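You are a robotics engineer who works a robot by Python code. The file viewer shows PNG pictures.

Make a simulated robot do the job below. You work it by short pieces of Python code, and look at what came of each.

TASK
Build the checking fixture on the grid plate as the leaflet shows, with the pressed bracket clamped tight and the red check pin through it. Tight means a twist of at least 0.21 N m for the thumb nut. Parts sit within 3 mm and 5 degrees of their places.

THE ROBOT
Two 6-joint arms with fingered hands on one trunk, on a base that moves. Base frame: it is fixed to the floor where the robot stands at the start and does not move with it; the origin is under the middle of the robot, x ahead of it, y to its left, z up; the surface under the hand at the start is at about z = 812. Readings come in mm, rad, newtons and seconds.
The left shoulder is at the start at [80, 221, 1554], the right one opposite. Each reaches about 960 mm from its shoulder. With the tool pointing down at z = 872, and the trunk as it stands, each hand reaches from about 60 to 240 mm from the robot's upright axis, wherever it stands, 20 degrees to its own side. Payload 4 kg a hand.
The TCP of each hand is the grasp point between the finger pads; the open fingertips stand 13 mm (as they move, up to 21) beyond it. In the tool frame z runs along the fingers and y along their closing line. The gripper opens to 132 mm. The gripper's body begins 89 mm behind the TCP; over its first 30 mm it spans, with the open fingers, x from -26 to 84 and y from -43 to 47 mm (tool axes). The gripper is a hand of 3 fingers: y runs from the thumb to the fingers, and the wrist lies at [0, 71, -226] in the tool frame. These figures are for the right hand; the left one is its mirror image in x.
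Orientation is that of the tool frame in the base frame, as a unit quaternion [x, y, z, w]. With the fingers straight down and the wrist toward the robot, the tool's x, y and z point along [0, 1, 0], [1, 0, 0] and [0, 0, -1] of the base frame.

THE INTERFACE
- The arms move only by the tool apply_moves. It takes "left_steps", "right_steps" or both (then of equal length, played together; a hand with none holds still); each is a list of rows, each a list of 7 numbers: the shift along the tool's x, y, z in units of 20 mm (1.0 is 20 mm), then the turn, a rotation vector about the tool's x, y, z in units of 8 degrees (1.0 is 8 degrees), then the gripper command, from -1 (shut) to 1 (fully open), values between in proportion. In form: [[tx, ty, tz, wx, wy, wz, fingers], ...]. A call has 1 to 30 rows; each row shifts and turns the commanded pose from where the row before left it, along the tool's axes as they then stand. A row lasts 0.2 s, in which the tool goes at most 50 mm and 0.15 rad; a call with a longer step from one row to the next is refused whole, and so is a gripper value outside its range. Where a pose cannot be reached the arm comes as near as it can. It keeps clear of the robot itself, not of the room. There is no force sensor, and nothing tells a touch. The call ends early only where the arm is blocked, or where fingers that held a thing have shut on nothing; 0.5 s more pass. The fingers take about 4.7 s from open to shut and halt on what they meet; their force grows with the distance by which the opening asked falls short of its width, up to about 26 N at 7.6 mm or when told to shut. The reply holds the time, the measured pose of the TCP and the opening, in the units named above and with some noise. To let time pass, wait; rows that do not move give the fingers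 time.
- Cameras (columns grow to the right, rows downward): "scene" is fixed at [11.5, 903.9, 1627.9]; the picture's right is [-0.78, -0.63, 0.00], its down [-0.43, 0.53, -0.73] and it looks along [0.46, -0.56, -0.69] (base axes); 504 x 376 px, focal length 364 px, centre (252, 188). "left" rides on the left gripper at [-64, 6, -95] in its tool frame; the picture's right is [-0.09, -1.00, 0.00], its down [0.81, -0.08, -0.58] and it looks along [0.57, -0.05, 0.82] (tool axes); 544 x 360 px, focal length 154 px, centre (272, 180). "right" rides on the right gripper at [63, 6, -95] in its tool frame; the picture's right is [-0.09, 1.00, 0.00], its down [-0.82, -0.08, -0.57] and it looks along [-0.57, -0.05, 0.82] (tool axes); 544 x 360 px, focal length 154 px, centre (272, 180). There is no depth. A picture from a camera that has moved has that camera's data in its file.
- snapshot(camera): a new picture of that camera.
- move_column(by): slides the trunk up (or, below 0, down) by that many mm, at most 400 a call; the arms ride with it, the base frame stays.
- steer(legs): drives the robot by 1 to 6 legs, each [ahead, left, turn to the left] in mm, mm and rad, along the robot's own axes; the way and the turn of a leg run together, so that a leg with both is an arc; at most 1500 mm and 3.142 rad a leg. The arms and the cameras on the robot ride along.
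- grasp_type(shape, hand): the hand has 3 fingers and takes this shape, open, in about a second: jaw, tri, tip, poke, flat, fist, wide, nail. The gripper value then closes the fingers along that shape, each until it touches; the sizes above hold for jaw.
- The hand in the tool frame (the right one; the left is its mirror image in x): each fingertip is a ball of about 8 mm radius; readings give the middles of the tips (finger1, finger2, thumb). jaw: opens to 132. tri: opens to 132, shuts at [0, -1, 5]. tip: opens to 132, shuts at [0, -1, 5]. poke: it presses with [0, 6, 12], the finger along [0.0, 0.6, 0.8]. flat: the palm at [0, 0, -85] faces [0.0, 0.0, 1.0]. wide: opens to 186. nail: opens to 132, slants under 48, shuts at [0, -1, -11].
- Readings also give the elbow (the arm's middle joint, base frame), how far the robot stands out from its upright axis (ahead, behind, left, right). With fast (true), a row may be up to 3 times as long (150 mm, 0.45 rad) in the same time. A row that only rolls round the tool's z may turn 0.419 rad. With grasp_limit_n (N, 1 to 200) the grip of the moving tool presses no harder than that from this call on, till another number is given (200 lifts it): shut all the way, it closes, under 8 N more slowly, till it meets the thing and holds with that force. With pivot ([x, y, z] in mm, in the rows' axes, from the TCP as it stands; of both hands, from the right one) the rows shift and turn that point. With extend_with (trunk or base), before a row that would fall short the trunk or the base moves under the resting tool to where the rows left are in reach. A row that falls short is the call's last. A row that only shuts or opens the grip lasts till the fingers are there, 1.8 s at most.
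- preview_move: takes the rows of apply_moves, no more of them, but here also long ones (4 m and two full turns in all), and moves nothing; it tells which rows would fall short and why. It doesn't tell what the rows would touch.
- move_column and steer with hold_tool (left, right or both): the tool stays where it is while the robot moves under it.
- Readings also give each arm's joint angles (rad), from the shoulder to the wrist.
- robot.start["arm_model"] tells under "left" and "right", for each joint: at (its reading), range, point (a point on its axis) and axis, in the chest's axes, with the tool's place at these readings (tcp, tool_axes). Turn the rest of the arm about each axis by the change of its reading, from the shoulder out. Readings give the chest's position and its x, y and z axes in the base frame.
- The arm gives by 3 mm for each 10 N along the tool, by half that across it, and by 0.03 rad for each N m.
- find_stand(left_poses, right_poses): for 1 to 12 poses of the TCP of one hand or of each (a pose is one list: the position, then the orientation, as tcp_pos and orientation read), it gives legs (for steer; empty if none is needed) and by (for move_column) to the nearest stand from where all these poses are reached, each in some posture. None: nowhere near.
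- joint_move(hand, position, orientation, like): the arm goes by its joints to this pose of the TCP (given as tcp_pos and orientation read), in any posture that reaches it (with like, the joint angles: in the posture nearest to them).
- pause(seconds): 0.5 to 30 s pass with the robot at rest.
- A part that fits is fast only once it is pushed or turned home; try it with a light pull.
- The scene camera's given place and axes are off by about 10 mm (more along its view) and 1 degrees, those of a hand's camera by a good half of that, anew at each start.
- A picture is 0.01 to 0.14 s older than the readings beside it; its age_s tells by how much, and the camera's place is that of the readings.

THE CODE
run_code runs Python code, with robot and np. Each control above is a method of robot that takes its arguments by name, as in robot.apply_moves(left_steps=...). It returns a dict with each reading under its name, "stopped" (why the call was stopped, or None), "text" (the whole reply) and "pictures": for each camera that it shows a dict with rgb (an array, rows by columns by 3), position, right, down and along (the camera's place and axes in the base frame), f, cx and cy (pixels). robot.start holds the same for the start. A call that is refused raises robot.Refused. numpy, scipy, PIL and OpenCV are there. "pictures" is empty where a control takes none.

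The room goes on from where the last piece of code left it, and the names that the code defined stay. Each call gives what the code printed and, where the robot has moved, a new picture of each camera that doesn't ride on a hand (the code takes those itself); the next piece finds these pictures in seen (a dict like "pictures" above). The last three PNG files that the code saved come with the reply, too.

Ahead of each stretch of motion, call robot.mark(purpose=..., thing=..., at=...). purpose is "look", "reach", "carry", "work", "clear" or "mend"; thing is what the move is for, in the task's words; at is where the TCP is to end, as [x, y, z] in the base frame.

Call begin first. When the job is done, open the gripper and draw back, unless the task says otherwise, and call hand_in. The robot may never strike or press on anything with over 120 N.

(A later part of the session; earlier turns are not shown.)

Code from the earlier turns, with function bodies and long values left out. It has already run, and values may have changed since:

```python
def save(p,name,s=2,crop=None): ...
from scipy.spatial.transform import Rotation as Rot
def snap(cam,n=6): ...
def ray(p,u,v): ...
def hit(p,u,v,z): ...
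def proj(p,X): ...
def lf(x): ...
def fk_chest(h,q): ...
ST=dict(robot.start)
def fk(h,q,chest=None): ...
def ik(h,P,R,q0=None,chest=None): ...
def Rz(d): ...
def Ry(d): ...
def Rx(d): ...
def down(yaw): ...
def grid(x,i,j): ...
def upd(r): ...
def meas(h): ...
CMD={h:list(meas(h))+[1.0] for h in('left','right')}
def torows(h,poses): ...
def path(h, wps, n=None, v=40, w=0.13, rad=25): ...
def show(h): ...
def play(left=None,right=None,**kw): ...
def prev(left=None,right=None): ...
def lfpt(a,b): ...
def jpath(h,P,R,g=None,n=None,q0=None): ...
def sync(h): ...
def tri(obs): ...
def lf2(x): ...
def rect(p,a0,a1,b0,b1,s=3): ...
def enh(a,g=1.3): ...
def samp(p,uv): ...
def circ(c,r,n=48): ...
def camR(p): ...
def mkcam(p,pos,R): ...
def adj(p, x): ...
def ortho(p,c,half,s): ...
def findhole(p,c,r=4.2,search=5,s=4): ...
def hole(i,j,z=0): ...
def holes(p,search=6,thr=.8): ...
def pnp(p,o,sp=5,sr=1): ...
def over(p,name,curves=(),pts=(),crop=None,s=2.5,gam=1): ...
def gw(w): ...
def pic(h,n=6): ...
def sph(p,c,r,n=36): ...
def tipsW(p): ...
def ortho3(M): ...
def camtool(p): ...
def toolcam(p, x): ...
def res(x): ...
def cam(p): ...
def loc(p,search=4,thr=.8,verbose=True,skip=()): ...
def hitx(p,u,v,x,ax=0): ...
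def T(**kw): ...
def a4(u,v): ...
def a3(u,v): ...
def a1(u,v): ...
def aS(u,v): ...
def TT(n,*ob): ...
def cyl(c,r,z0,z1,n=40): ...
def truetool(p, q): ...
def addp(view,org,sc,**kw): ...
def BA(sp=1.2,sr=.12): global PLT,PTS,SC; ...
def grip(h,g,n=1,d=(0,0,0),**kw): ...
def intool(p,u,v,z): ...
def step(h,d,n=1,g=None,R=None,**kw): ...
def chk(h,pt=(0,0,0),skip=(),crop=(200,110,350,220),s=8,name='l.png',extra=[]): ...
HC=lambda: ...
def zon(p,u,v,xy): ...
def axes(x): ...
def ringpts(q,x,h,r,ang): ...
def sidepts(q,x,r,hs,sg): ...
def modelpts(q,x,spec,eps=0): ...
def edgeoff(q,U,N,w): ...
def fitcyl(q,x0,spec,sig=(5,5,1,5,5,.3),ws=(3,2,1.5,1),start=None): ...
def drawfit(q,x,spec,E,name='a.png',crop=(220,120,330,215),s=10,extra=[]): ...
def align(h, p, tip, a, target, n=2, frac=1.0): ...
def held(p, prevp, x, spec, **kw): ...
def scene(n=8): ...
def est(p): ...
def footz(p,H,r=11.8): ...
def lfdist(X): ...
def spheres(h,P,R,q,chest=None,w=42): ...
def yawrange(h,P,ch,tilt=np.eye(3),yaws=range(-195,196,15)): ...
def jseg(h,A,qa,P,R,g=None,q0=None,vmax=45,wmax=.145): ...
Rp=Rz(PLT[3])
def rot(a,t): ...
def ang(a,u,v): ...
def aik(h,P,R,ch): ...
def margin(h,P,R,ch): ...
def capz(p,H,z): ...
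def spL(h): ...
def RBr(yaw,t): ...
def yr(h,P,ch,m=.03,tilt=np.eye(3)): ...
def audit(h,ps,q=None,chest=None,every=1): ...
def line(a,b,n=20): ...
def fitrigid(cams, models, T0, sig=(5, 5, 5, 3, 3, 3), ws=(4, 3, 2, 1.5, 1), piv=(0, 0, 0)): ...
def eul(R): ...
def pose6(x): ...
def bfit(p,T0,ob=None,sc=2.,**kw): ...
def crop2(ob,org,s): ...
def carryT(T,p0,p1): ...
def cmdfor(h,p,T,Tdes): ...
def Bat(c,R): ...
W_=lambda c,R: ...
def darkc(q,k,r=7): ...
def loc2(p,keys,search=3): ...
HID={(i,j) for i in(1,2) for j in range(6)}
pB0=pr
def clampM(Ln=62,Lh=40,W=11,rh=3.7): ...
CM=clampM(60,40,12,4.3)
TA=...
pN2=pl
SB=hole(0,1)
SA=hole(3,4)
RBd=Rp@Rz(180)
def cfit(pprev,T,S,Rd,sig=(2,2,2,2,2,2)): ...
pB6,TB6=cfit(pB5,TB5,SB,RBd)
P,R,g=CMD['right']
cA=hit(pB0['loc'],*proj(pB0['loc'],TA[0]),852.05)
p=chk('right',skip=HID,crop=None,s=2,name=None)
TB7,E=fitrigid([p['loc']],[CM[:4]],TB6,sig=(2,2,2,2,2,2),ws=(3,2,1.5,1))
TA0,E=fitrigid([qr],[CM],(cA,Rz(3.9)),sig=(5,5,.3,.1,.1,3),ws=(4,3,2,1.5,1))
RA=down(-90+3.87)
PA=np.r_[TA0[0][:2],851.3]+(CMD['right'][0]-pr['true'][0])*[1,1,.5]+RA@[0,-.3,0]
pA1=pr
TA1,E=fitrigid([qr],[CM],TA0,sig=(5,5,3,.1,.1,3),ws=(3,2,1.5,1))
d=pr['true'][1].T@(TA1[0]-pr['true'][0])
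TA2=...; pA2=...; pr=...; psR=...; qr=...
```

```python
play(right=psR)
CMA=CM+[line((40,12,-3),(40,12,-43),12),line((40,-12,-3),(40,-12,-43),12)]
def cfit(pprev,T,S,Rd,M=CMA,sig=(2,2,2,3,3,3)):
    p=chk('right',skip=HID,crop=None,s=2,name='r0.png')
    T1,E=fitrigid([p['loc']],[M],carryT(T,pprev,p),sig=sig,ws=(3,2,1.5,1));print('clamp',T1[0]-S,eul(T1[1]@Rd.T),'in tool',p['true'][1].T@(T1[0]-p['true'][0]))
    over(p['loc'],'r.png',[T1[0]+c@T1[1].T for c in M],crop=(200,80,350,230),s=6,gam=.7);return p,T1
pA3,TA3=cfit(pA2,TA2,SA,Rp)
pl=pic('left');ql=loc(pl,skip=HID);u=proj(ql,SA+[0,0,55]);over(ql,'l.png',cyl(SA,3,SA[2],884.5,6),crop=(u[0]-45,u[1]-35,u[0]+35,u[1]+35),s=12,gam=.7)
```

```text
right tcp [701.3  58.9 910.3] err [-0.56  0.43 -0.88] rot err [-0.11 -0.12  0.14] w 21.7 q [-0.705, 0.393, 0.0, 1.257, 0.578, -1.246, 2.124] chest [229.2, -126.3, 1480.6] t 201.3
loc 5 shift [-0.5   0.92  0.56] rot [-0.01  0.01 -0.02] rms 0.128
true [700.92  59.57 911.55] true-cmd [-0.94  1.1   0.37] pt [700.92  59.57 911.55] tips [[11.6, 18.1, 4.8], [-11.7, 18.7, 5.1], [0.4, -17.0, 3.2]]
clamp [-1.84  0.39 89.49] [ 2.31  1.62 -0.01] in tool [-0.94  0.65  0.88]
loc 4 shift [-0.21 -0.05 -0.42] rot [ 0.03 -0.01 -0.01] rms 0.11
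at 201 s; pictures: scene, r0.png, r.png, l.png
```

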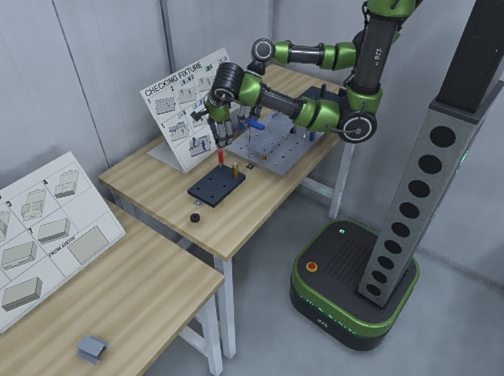

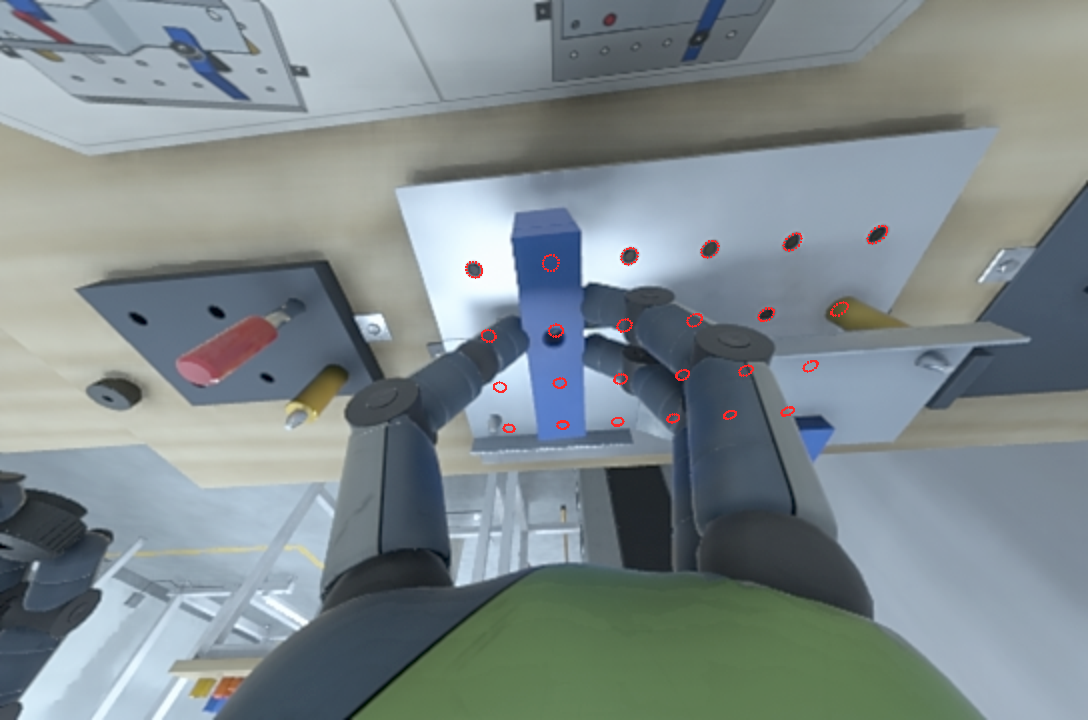

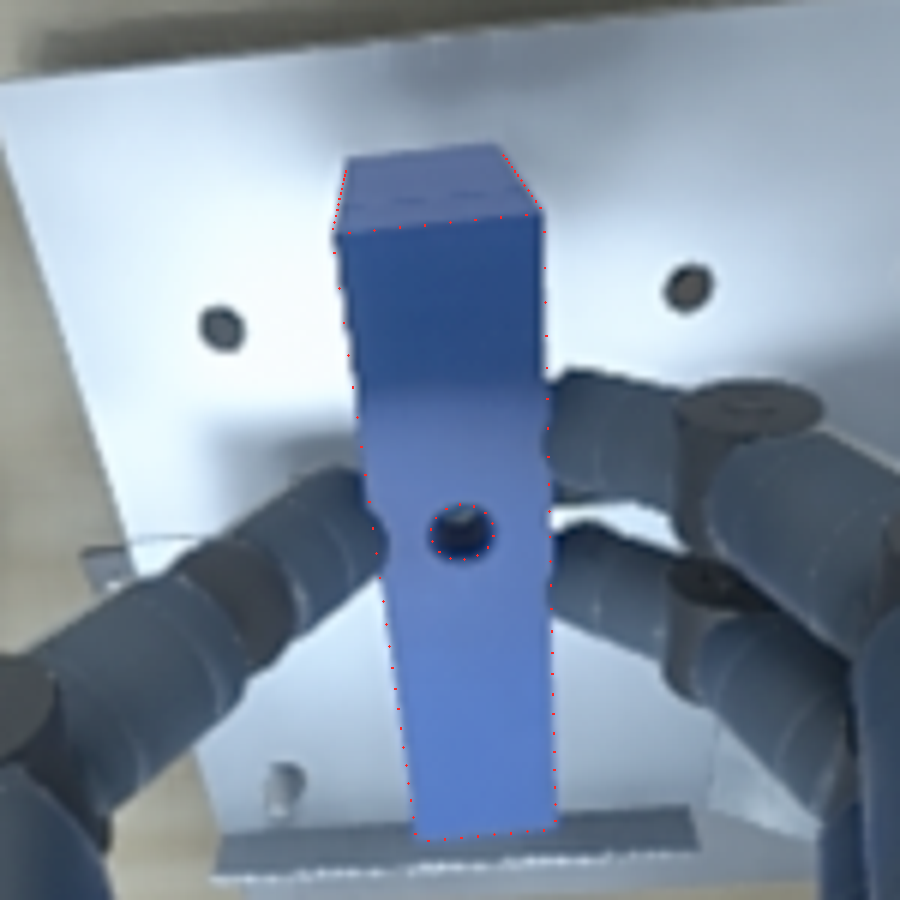

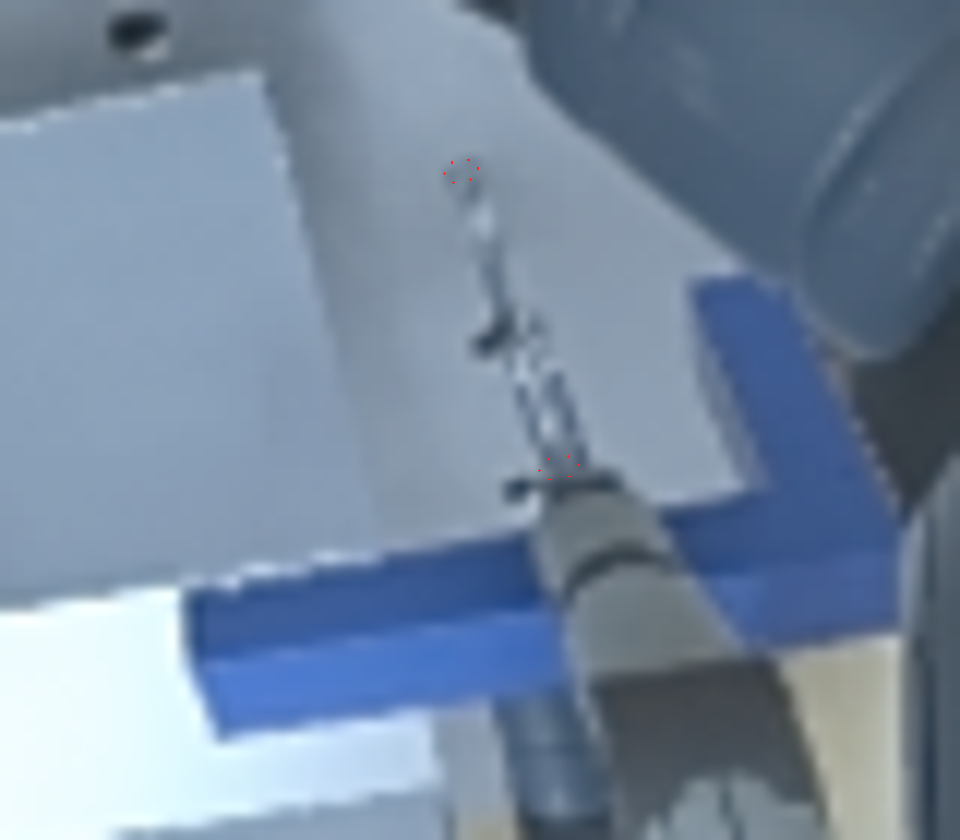

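```python
TA2,E=fitrigid([pA2['loc']],[CMA],TA2,sig=(3,3,3,3,3,3),ws=(2,1.5,1));Tc=carryT(TA2,pA2,pA3);print(Tc[0]-SA,eul(Tc[1]@Rp.T))
ML=[line((-58,12,0),(-15,12,0),12),line((-58,-12,0),(-15,-12,0),12),line((18,-12,0),(38,-12,0),6),line((-60,10,0),(-60,-10,0),6),line((-60,12,-1),(-60,12,-9),4),line((40,12,-8),(40,12,-43),10)]
Tj,E=fitrigid([pA3['loc'],ql],[CMA,ML],Tc,sig=(1,1,1,1,1,1),ws=(2,1.5,1));print(Tj[0]-SA,eul(Tj[1]@Rp.T))
over(ql,'l.png',[Tc[0]+c@Tc[1].T for c in ML],crop=(u[0]-45,u[1]-35,u[0]+35,u[1]+35),s=12,gam=.7)
over(pA3['loc'],'r.png',[Tc[0]+c@Tc[1].T for c in CMA]+HC(),crop=(200,80,350,230),s=6,gam=.7)
```

```text
[-1.    0.11 91.23] [ 3.27  0.4  -0.11]
[-1.39  0.39 90.82] [2.46 1.06 0.12]
at 201 s; pictures: l.png, r.png
```

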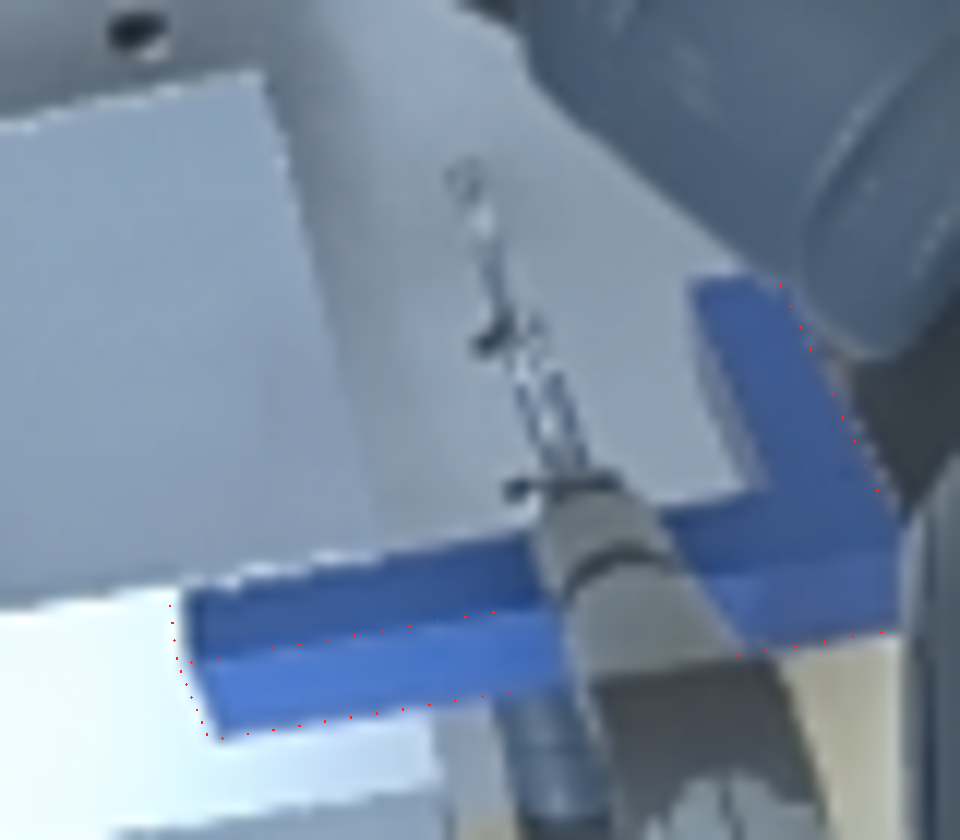

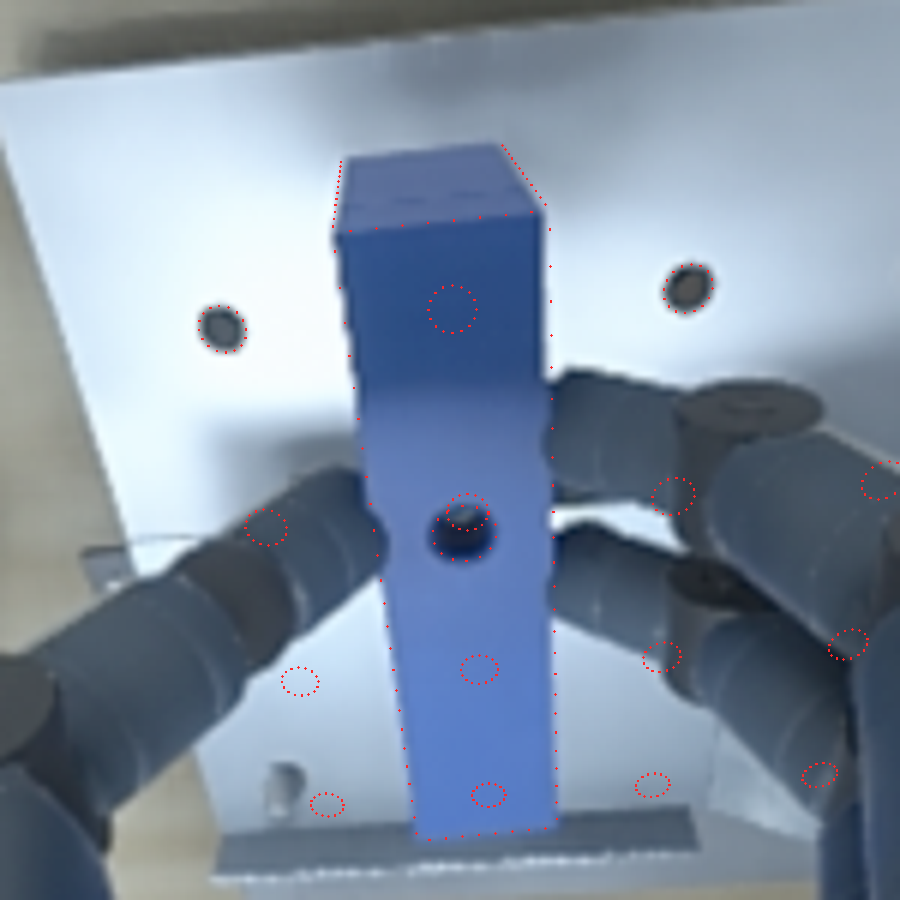

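```python
TA3=(SA+[-1.,.25,91.1],Rot.from_rotvec(np.radians([2.8,.4,0])).as_matrix()@Rp)
P,R=cmdfor('right',pA3,TA3,(SA+[0,0,79],Rp))
play(right=path('right',[(P,R,None)],n=2))
pA4,TA4f=cfit(pA3,TA3,SA,Rp);TA4=carryT(TA3,pA3,pA4);print(TA4[0]-SA,eul(TA4[1]@Rp.T))
```

```text
right tcp [702.9  58.6 898.9] err [ 0.03  0.42 -0.14] rot err [0.06 0.08 0.14] w 21.7 q [-0.719, 0.415, 0.0, 1.197, 0.539, -1.234, 2.131] chest [229.3, -125.9, 1480.6] t 202.0
loc 5 shift [-0.57 -0.62 -0.16] rot [-0.01  0.05  0.01] rms 0.102
true [701.59  59.37 899.69] true-cmd [-1.27  1.18  0.65] pt [701.59  59.37 899.69] tips [[11.6, 18.1, 4.8], [-11.7, 18.7, 5.1], [0.4, -17.0, 3.2]]
clamp [-1.11  0.14 77.95] [-0.4   1.43  0.06] in tool [-0.89  0.66  0.6 ]
[-0.33  0.08 79.28] [-0.01  0.31  0.07]
at 202 s; pictures: scene, r0.png, r.png
```

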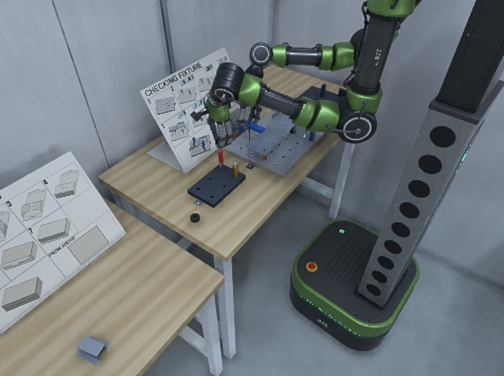

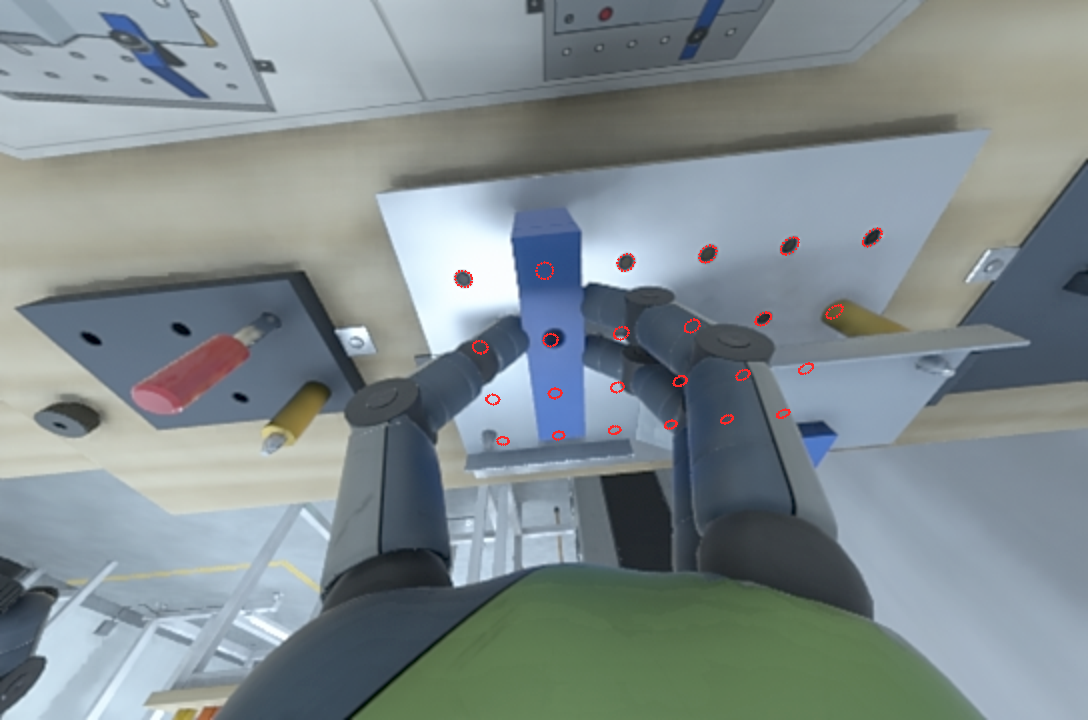

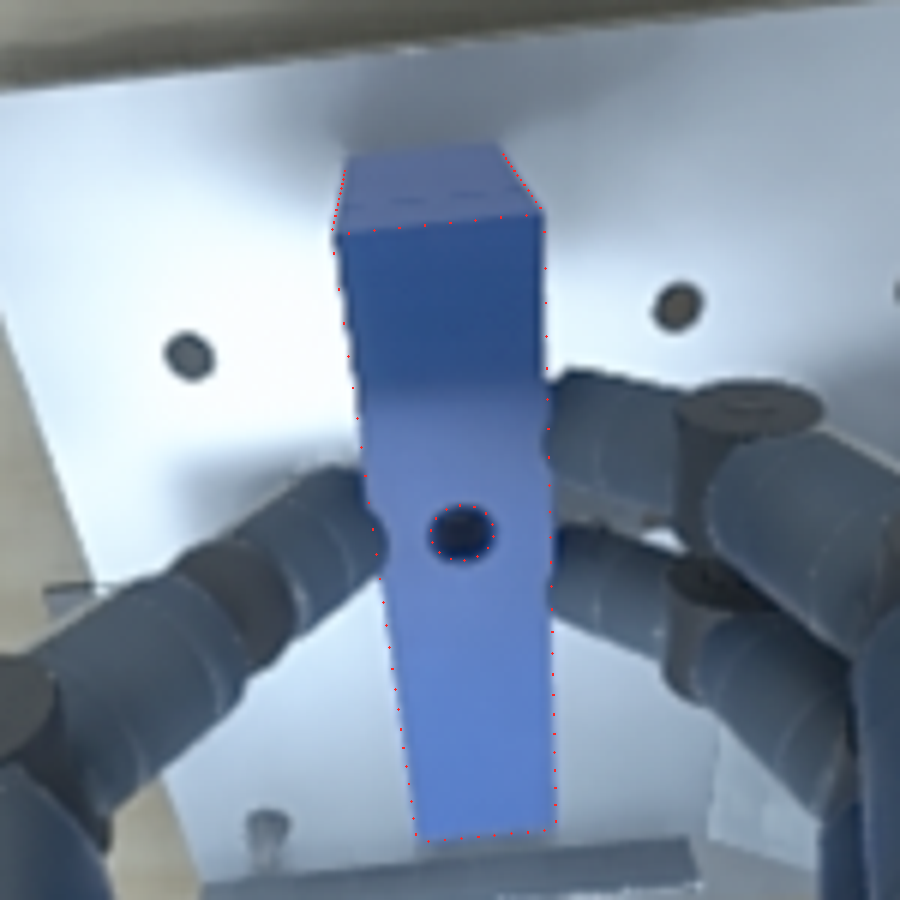

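```python
P,R,g=CMD['right']
play(right=[(P+[.35,-.1,-2],R,g),(P+[.35,-.1,-5.5],R,g),(P+[.35,-.1,-9],R,g)])
pA5,TA5f=cfit(pA4,TA4,SA,Rp);TA5=carryT(TA3,pA3,pA5);print(TA5[0]-SA,eul(TA5[1]@Rp.T))
if TA5f[0][2]-SA[2]<70.3:
    P,R,g=CMD['right'];d=np.r_[(SA-TA5[0])[:2]*.7,0]
    play(right=[(P+d+[0,0,-z],R,g) for z in (8,15,20,24)])
    pA6,TA6f=cfit(pA5,TA5,SA,Rp);TA6=carryT(TA3,pA3,pA6);print(TA6[0]-SA,eul(TA6[1]@Rp.T))
pl=pic('left');ql=loc(pl,skip=HID);u=proj(ql,SA+[0,0,55]);over(ql,'l.png',[],crop=(u[0]-45,u[1]-35,u[0]+35,u[1]+35),s=12,gam=.7)
```

```text
right tcp [704.   58.5 891. ] err [0.78 0.42 0.96] rot err [0.17 0.09 0.14] w 21.7 q [-0.719, 0.417, 0.0, 1.169, 0.545, -1.211, 2.115] chest [229.2, -126.2, 1480.6] t 203.0
loc 5 shift [ 0.02 -0.17 -0.19] rot [ 0.   -0.01 -0.01] rms 0.123
true [702.22  58.78 891.62] true-cmd [-1.    0.69  1.58] pt [702.22  58.78 891.62] tips [[11.6, 18.1, 4.8], [-11.7, 18.7, 5.1], [0.4, -17.0, 3.2]]
clamp [-0.54 -0.51 69.35] [ 0.13  1.36 -0.11] in tool [-0.95  0.7   1.13]
[ 0.3  -0.51 71.21] [ 0.12  0.29 -0.04]
right tcp [703.3  58.5 867.3] err [0.29 0.06 1.26] rot err [0.17 0.09 0.14] w 20.6 q [-0.719, 0.429, 0.0, 1.084, 0.56, -1.147, 2.073] chest [229.1, -126.3, 1480.7] t 204.1
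loc 5 shift [-1.04 -0.23  0.74] rot [0.06 0.03 0.02] rms 0.149
true [702.13  58.85 868.54] true-cmd [-0.88  0.41  2.5 ] pt [702.13  58.85 868.54] tips [[11.9, 16.7, 5.3], [-11.8, 17.1, 4.2], [0.3, -18.1, 3.4]]
clamp [-0.45  0.25 47.12] [-1.74  0.3   0.13] in tool [-0.73  0.08  0.25]
[ 0.21 -0.43 48.13] [ 0.2   0.2  -0.05]
loc 4 shift [-0.15 -0.02 -0.46] rot [ 0.04 -0.01 -0.  ] rms 0.117
at 204 s; pictures: scene, r0.png, r.png, l.png
```

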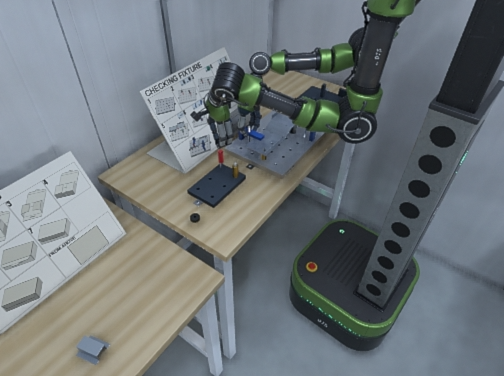

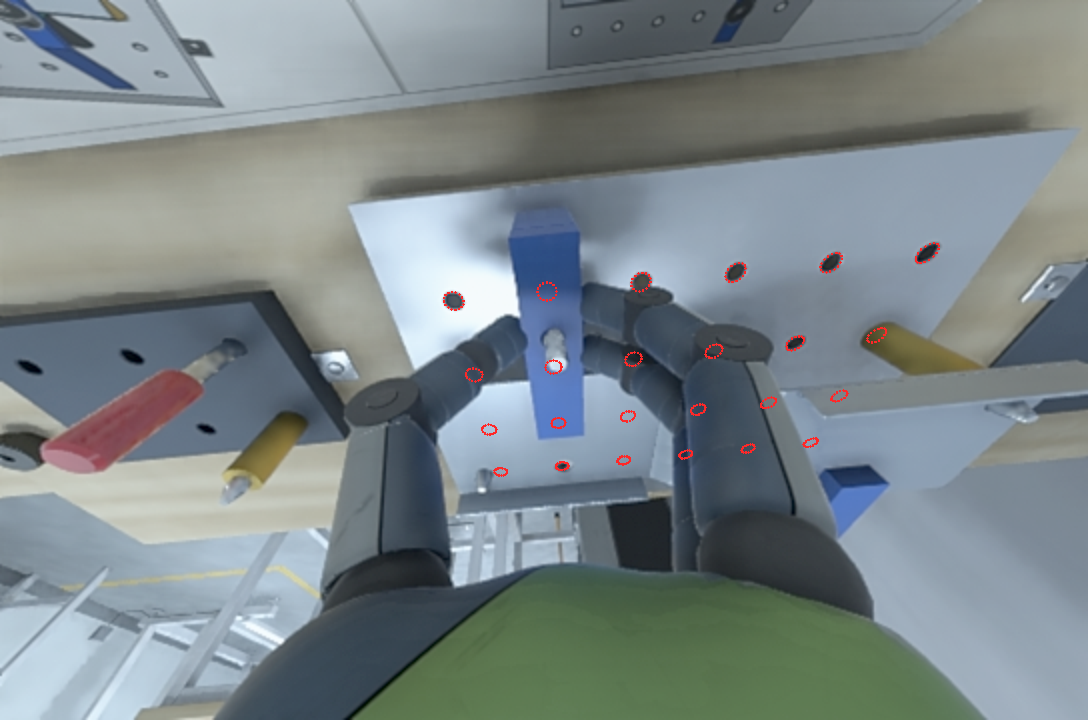

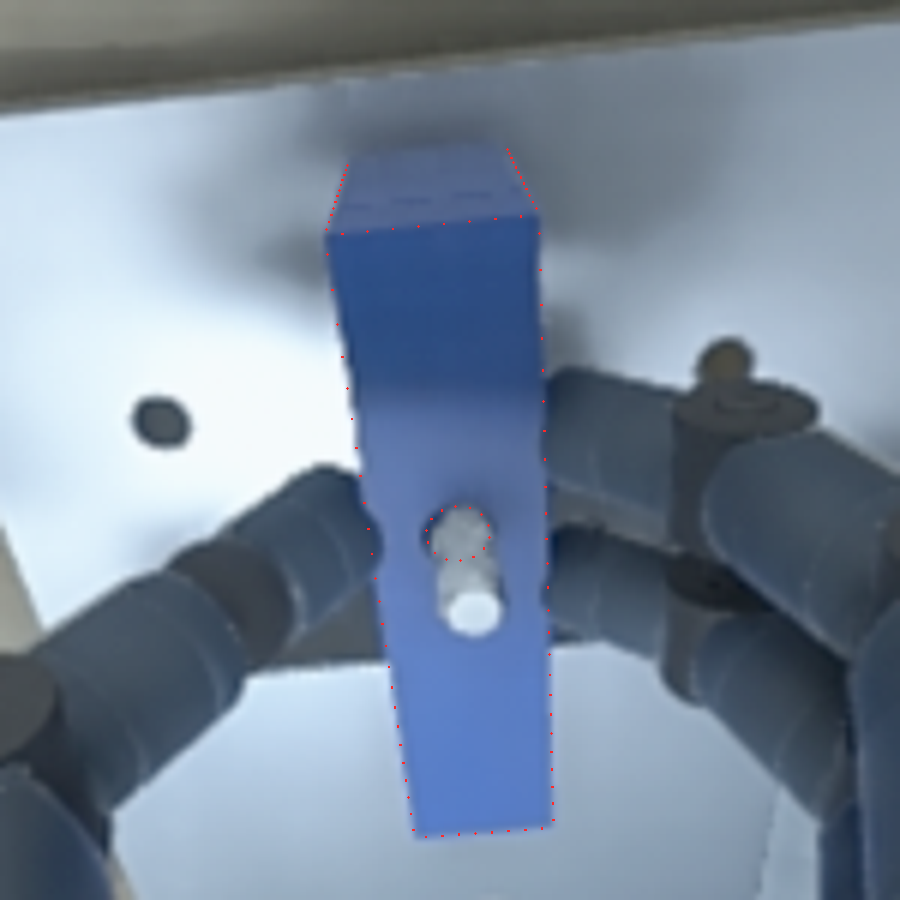

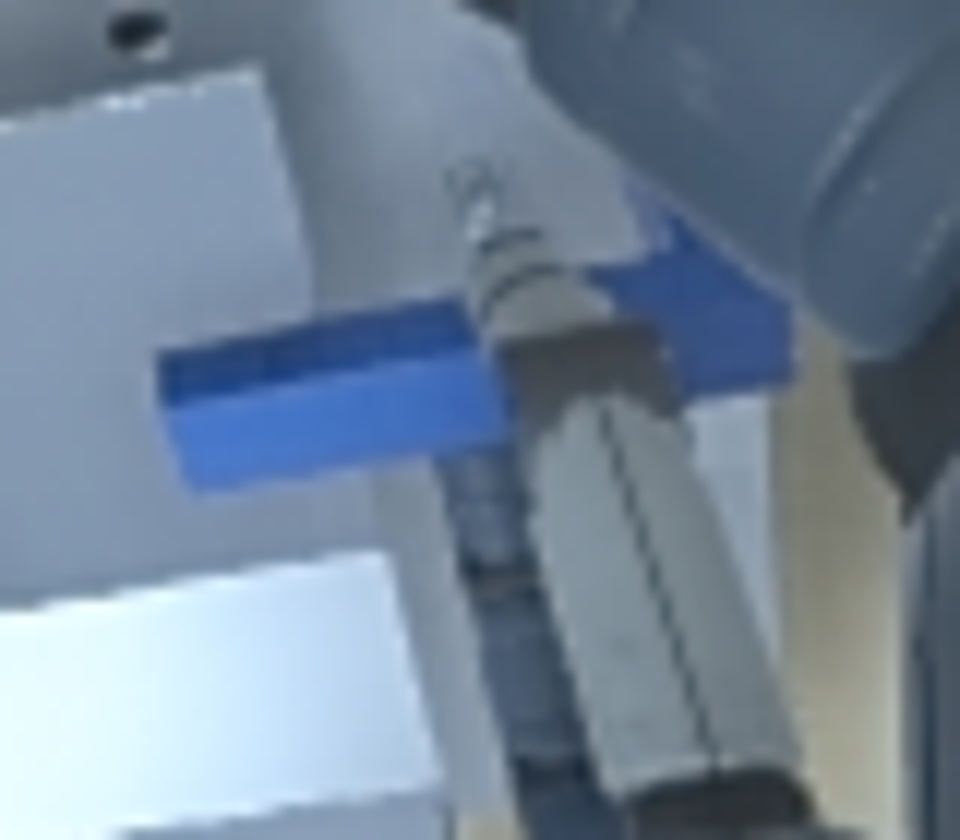

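```python
P,R,g=CMD['right']
robot.mark(purpose='clear',thing='short blue clamp',at=[float(v) for v in P+[0,0,50]])
play(right=[(P,R,gw(40)),(P+[0,0,18],R,gw(40)),(P+[0,0,50],R,gw(42))])
p=chk('right',skip=HID,crop=None,s=2,name=None);pA7=p
TA7,E=fitrigid([p['loc']],[CMA[:4]+CMA[5:]],(SA+[0,0,46.5],Rp),sig=(2,2,2,2,2,2),ws=(3,2,1.5,1));print('clamp',TA7[0]-SA,eul(TA7[1]@Rp.T))
over(p['loc'],'r0.png',[TA7[0]+c@TA7[1].T for c in CMA],crop=(200,60,350,210),s=6,gam=.7)
for ch in [(228,-127,1480),(228,-127,1530),(228,-127,1580),(228,-30,1580),(228,-230,1580),(160,-127,1580),(280,-127,1580)]:
    print(ch,'A',yr('left',SA+[0,0,68],ch),'B',yr('left',SB+[0,0,93],ch),'n1',yr('left',(589,446.8,816),ch),'RB',yr('right',SB+[0,0,93],ch),'RA',yr('right',SA+[0,0,68],ch))
```

```text
right tcp [703.4  60.9 917.7] err [0.39 2.46 1.66] rot err [ 0.18 -0.03  0.14] w 41.9 q [-0.724, 0.415, 0.0, 1.25, 0.529, -1.274, 2.161] chest [228.9, -126.2, 1480.6] t 206.1
loc 5 shift [0.57 0.07 0.86] rot [ 0.01  0.02 -0.03] rms 0.052
true [701.18  61.55 917.87] true-cmd [-1.83  3.11  1.83] pt [701.18  61.55 917.87] tips [[11.9, 28.6, 4.4], [-11.3, 28.6, 4.7], [0.5, -29.5, 3.9]]
clamp [-0.98  0.3  45.9 ] [0.05 0.33 0.01]
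(228, -127, 1480) A [(-175, -75, 100), (70, 165, 95)] B [(150, -120, 90), (45, 135, 90)] n1 [(-120, 25, 145), (80, -135, 145)] RB [(-145, 125, 90), (-35, -125, 90)] RA [(-145, 100, 115), (-10, -125, 115)]
(228, -127, 1530) A [(-175, -65, 110), (55, 165, 110)] B [(150, -110, 100), (35, 135, 100)] n1 [(-120, 25, 145), (75, -135, 150)] RB [(-145, 115, 100), (-25, -125, 100)] RA [(-145, 130, 85), (-40, -125, 85)]
(228, -127, 1580) A [(-175, -35, 140), (25, 165, 140)] B [(150, -95, 115), (20, 135, 115)] n1 [(-120, -35, 85), (135, -135, 90)] RB [(-145, 95, 120), (-10, -130, 120)] RA [(-140, 165, 55), (-70, -125, 55)]
(228, -30, 1580) A [(170, -35, 155), (0, 155, 155)] B [(140, -100, 120), (0, 125, 125)] n1 [(-130, -145, 345)] RB [(-155, 90, 115), (-25, -140, 115)] RA [(-150, 100, 110), (-25, -135, 110)]
(228, -230, 1580) A [(-160, -20, 140), (40, -180, 140)] B [(170, -75, 115), (40, 155, 115)] n1 [(-115, -115, 0), (-130, -125, 5)] RB [(-135, 90, 135), (15, -120, 135)] RA []
(160, -127, 1580) A [(-175, 170, 345)] B [(155, -80, 125), (20, 140, 120)] n1 [(-130, -75, 55), (165, -140, 55)] RB [(-150, 85, 125), (-10, -135, 125)] RA []
(280, -127, 1580) A [(-180, -50, 130), (35, 165, 130)] B [(145, -100, 115), (15, 130, 115)] n1 [(-115, 0, 115), (115, -130, 115)] RB [(-135, 105, 120), (-5, -120, 115)] RA [(-140, 140, 80), (-40, -120, 80)]
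at 206 s; pictures: scene, r0.png
```

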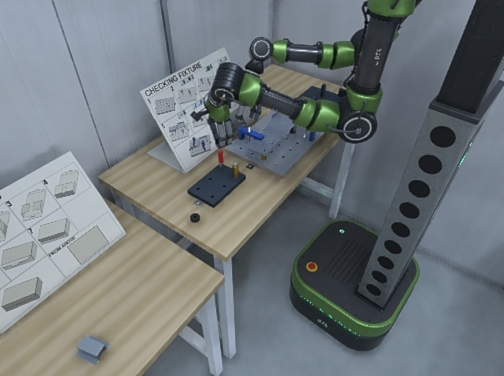

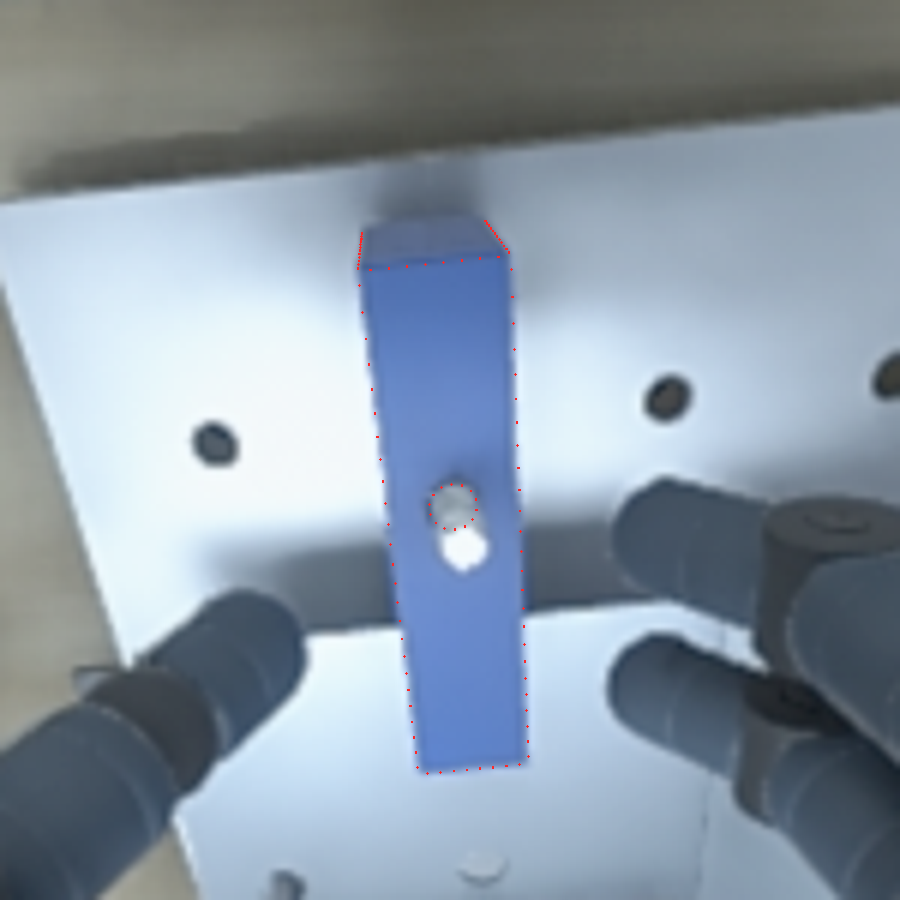

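```python
robot.mark(purpose='carry',thing='thumb nut',at=[float(v) for v in SA+[0,0,77]])
r=robot.move_column(by=98,hold_tool='left');upd(r);print(r['stopped']);sync('left');sync('right');show('left');show('right')
p=chk('left',skip=HID,crop=None,s=2,name='l0.png');pN3=p
spN=[('ring',13,4.1,-180,175),('ring',13,15.6,140,235),('ring',13,15.6,-30,70),('ring',0.3,15.8,-25,60)]
for pp in (pN2,pN3):
    P,R=pp['true'];b=P+R@[0.3,1.5,14.];x,E=fitcyl(pp['loc'],np.r_[b,0,0],spN,sig=(3,3,3,5,5,.3));b,a_=axes(x);print(x,R.T@(b-P),R.T@a_)
drawfit(pN3['loc'],x,spN,E,name='l.png',crop=(235,130,315,200),s=12)
```

```text
None
left tcp [650.7 263.2 963.6] err [0. 0. 0.] rot err [0. 0. 0.] w 23.0 q [0.616, -0.124, 0.0, 1.773, 0.578, -1.239, 2.142] chest [229.7, -126.2, 1578.3] t 208.1
right tcp [ 702.8   62.1 1013.4] err [0. 0. 0.] rot err [0. 0. 0.] w 41.9 q [-0.724, 0.417, 0.0, 1.244, 0.529, -1.272, 2.161] chest [229.7, -126.2, 1578.3] t 208.1
loc 6 shift [-0.29 -1.32 -0.19] rot [-0.01 -0.    0.03] rms 0.115
true [649.64 261.86 963.32] true-cmd [-1.06 -1.34 -0.28] pt [649.64 261.86 963.32] tips [[-11.7, 17.4, 4.0], [11.7, 16.5, 3.6], [0.2, -19.0, 3.9]]
[773.5  393.79 846.97  -1.42   1.85   0.29] [ 4.53  0.61 18.68] [-0.03  0.04 -1.  ]
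[648.22 258.41 946.41  -0.77   2.95   0.15] [ 3.63  0.35 16.93] [-0.04  0.02 -1.  ]
at 208 s; pictures: scene, l0.png, l.png
```

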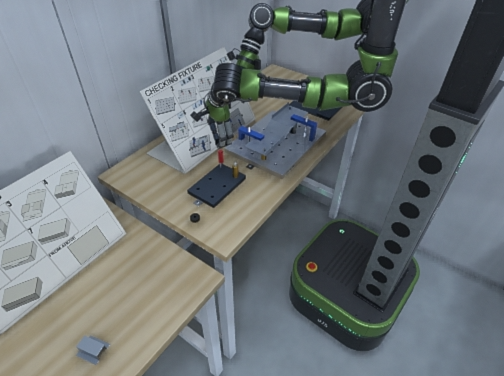

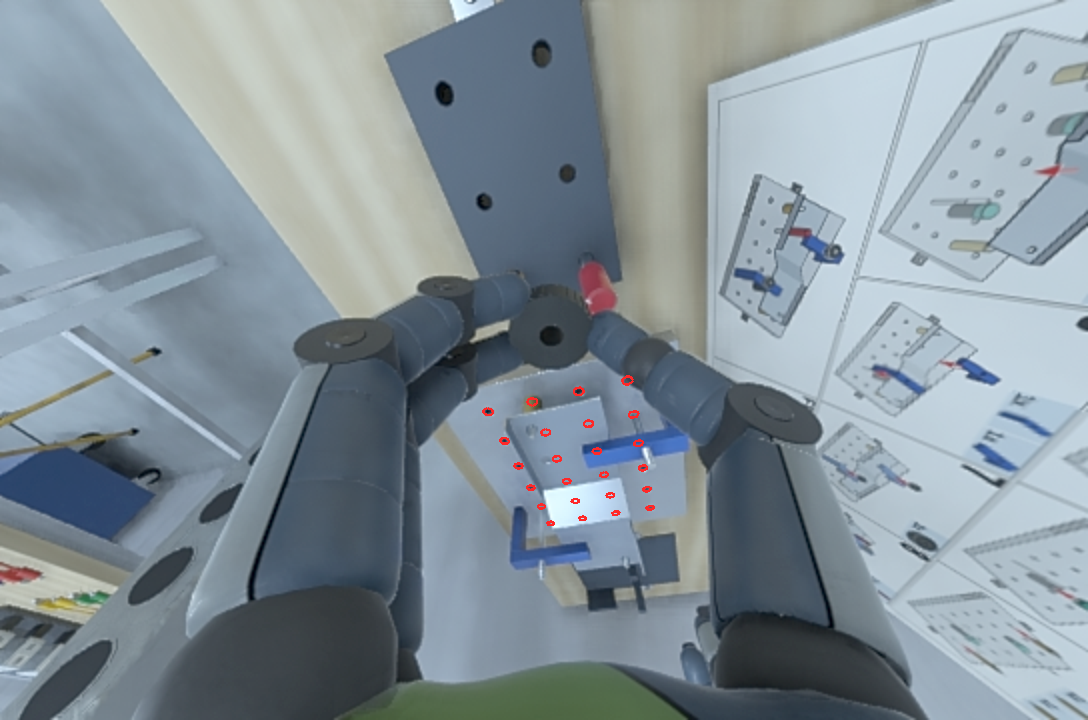

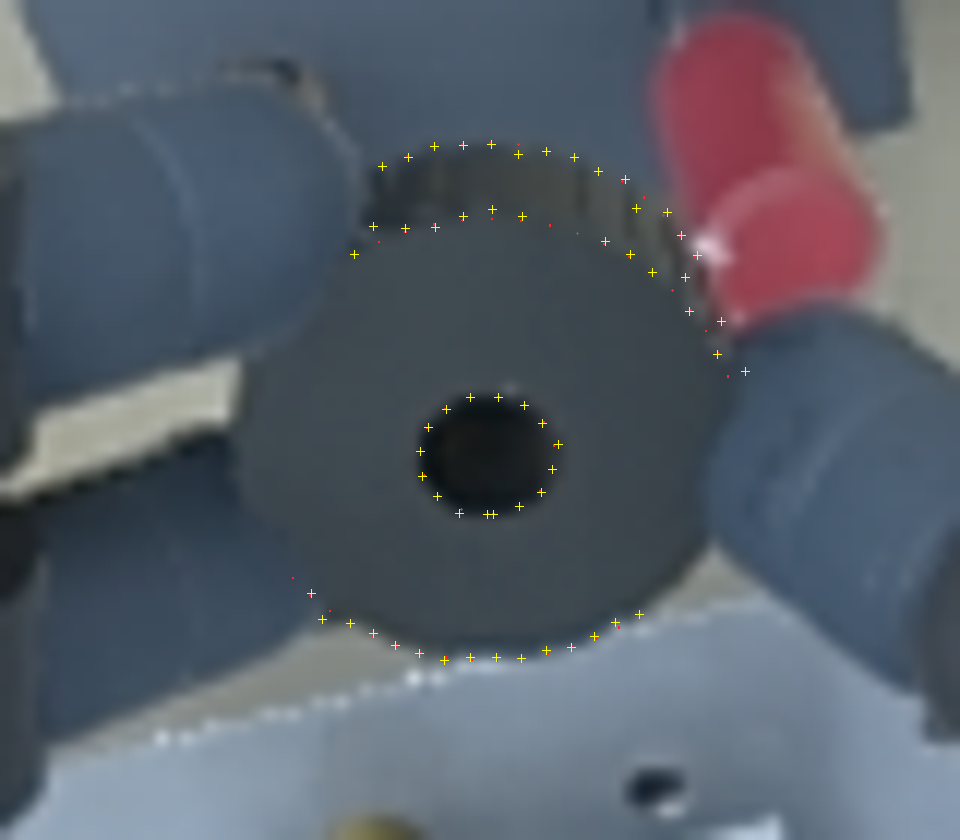

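```python
ch=ST['chest position']
print(yr('right',(700,-170,960),ch))
psR=path('right',[((700,-170,960),down(-122),None)],n=8)
psL=path('left',[(SA+[0,10,112],down(163)@Rx(-1),None),(SA+[1.2,-.4,92],None,None,20)],n=8)
audit('right',psR);audit('left',psL);prev(psL,psR)
```

```text
[(-165, 85, 110), (-35, -145, 110)]
0 [ 702.   33. 1007.] tilt 2 [-0.69  0.36  1.31  0.52 -1.25  2.2 ] e 0.0 leaf 144 zmin 992 ymin -320
1 [ 702.    4. 1000.] tilt 1 [-0.65  0.29  1.38  0.51 -1.24  2.24] e 0.0 leaf 144 zmin 986 ymin -339
2 [702. -25. 993.] tilt 1 [-0.6   0.23  1.45  0.5  -1.22  2.27] e 0.0 leaf 144 zmin 979 ymin -356
3 [701. -54. 987.] tilt 1 [-0.56  0.17  1.5   0.49 -1.2   2.3 ] e 0.0 leaf 145 zmin 973 ymin -371
4 [701. -83. 980.] tilt 1 [-0.5   0.12  1.55  0.48 -1.18  2.32] e 0.0 leaf 146 zmin 966 ymin -385
5 [ 701. -112.  973.] tilt 0 [-0.45  0.07  1.59  0.48 -1.15  2.33] e 0.0 leaf 144 zmin 959 ymin -397
6 [ 700. -141.  967.] tilt 0 [-0.39  0.03  1.62  0.47 -1.13  2.34] e 0.0 leaf 142 zmin 952 ymin -406
7 [ 700. -170.  960.] tilt 0 [-0.33 -0.01  1.64  0.47 -1.1   2.35] e 0.0 leaf 145 zmin 946 ymin -414
0 [659. 233. 959.] tilt 0 [ 0.53 -0.14  1.77  0.55 -1.18  2.21] e 0.0 leaf 136 zmin 944 ymin 9
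1 [666. 204. 954.] tilt 0 [ 0.44 -0.16  1.77  0.5  -1.12  2.3 ] e 0.0 leaf 129 zmin 940 ymin 7
2 [674. 174. 950.] tilt 0 [ 0.34 -0.17  1.77  0.45 -1.06  2.39] e 0.0 leaf 122 zmin 935 ymin 8
3 [682. 144. 945.] tilt 0 [ 0.24 -0.17  1.76  0.4  -1.01  2.49] e 0.0 leaf 115 zmin 931 ymin 11
4 [690. 115. 940.] tilt 0 [ 0.14 -0.16  1.74  0.33 -0.97  2.6 ] e 0.0 leaf 108 zmin 926 ymin 13
5 [698.  85. 936.] tilt 0 [ 0.05 -0.14  1.71  0.26 -0.93  2.72] e 0.0 leaf 101 zmin 921 ymin 16
6 [702.  65. 927.] tilt 0 [-0.02 -0.13  1.67  0.22 -0.89  2.78] e 0.0 leaf 94 zmin 913 ymin 16
7 [703.  58. 913.] tilt 0 [-0.04 -0.12  1.62  0.21 -0.85  2.8 ] e 0.0 leaf 87 zmin 899 ymin 11
every row is in reach
left fingertips at the last pose, as now bent (base frame): [[690.0, 74.0, 908.0], [683.0, 51.0, 908.0], [721.0, 52.0, 909.0]]
right fingertips at the last pose, as now bent (base frame): [[694.0, -203.0, 957.0], [674.0, -190.0, 957.0], [715.0, -147.0, 958.0]]
at 208 s; pictures: scene
```

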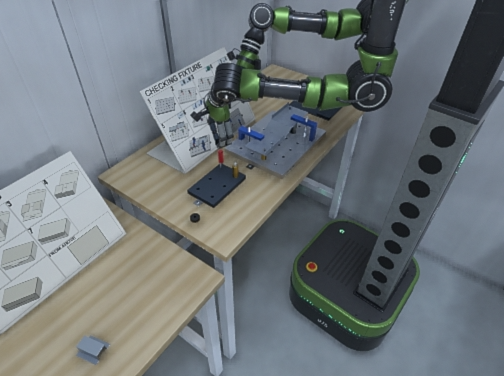

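```python
psL=path('left',[(SA+[0,10,112],down(160)@Rx(-1),-1),(SA+[1.2,-.4,92],None,-1,20)],n=8);psL=[(P,R,-1) for P,R,g in psL]
play(left=psL,right=psR)
p=chk('left',skip=HID,crop=None,s=2,name='l0.png');pN4=p
pr=pic('right',12);qr=loc(pr,skip=HID);pr['loc']=qr;pObs=pr
u=proj(qr,SA+[0,0,70]);over(qr,'r.png',[],crop=(u[0]-30,u[1]-30,u[0]+30,u[1]+30),s=14,gam=.6)
over(qr,'r0.png',HC(),s=2,gam=.7)
```

```text
left tcp [704.3  56.7 912.7] err [ 1.24 -1.37 -0.48] rot err [0.17 0.12 0.05] w 23.0 q [-0.038, -0.115, 0.0, 1.618, 0.246, -0.86, 2.738] chest [229.6, -126.8, 1576.9] t 210.4
right tcp [ 700.  -170.4  961.6] err [ 0.  -0.4  1.6] rot err [-0.11  0.03 -0.16] w 41.9 q [-0.328, -0.019, 0.0, 1.66, 0.469, -1.112, 2.358] chest [229.6, -126.8, 1576.9] t 210.4
loc 3 shift [-0.37 -0.44 -0.98] rot [ 0.01 -0.02  0.  ] rms 0.049
true [703.24  55.92 912.1 ] true-cmd [ 0.18 -2.15 -1.08] pt [703.24  55.92 912.1 ] tips [[-11.7, 17.4, 4.0], [11.7, 16.5, 3.6], [0.2, -19.0, 3.9]]
loc 3 shift [-0.36  0.88  0.52] rot [-0.03  0.01 -0.05] rms 0.172
at 210 s; pictures: scene, l0.png, r.png, r0.png
```

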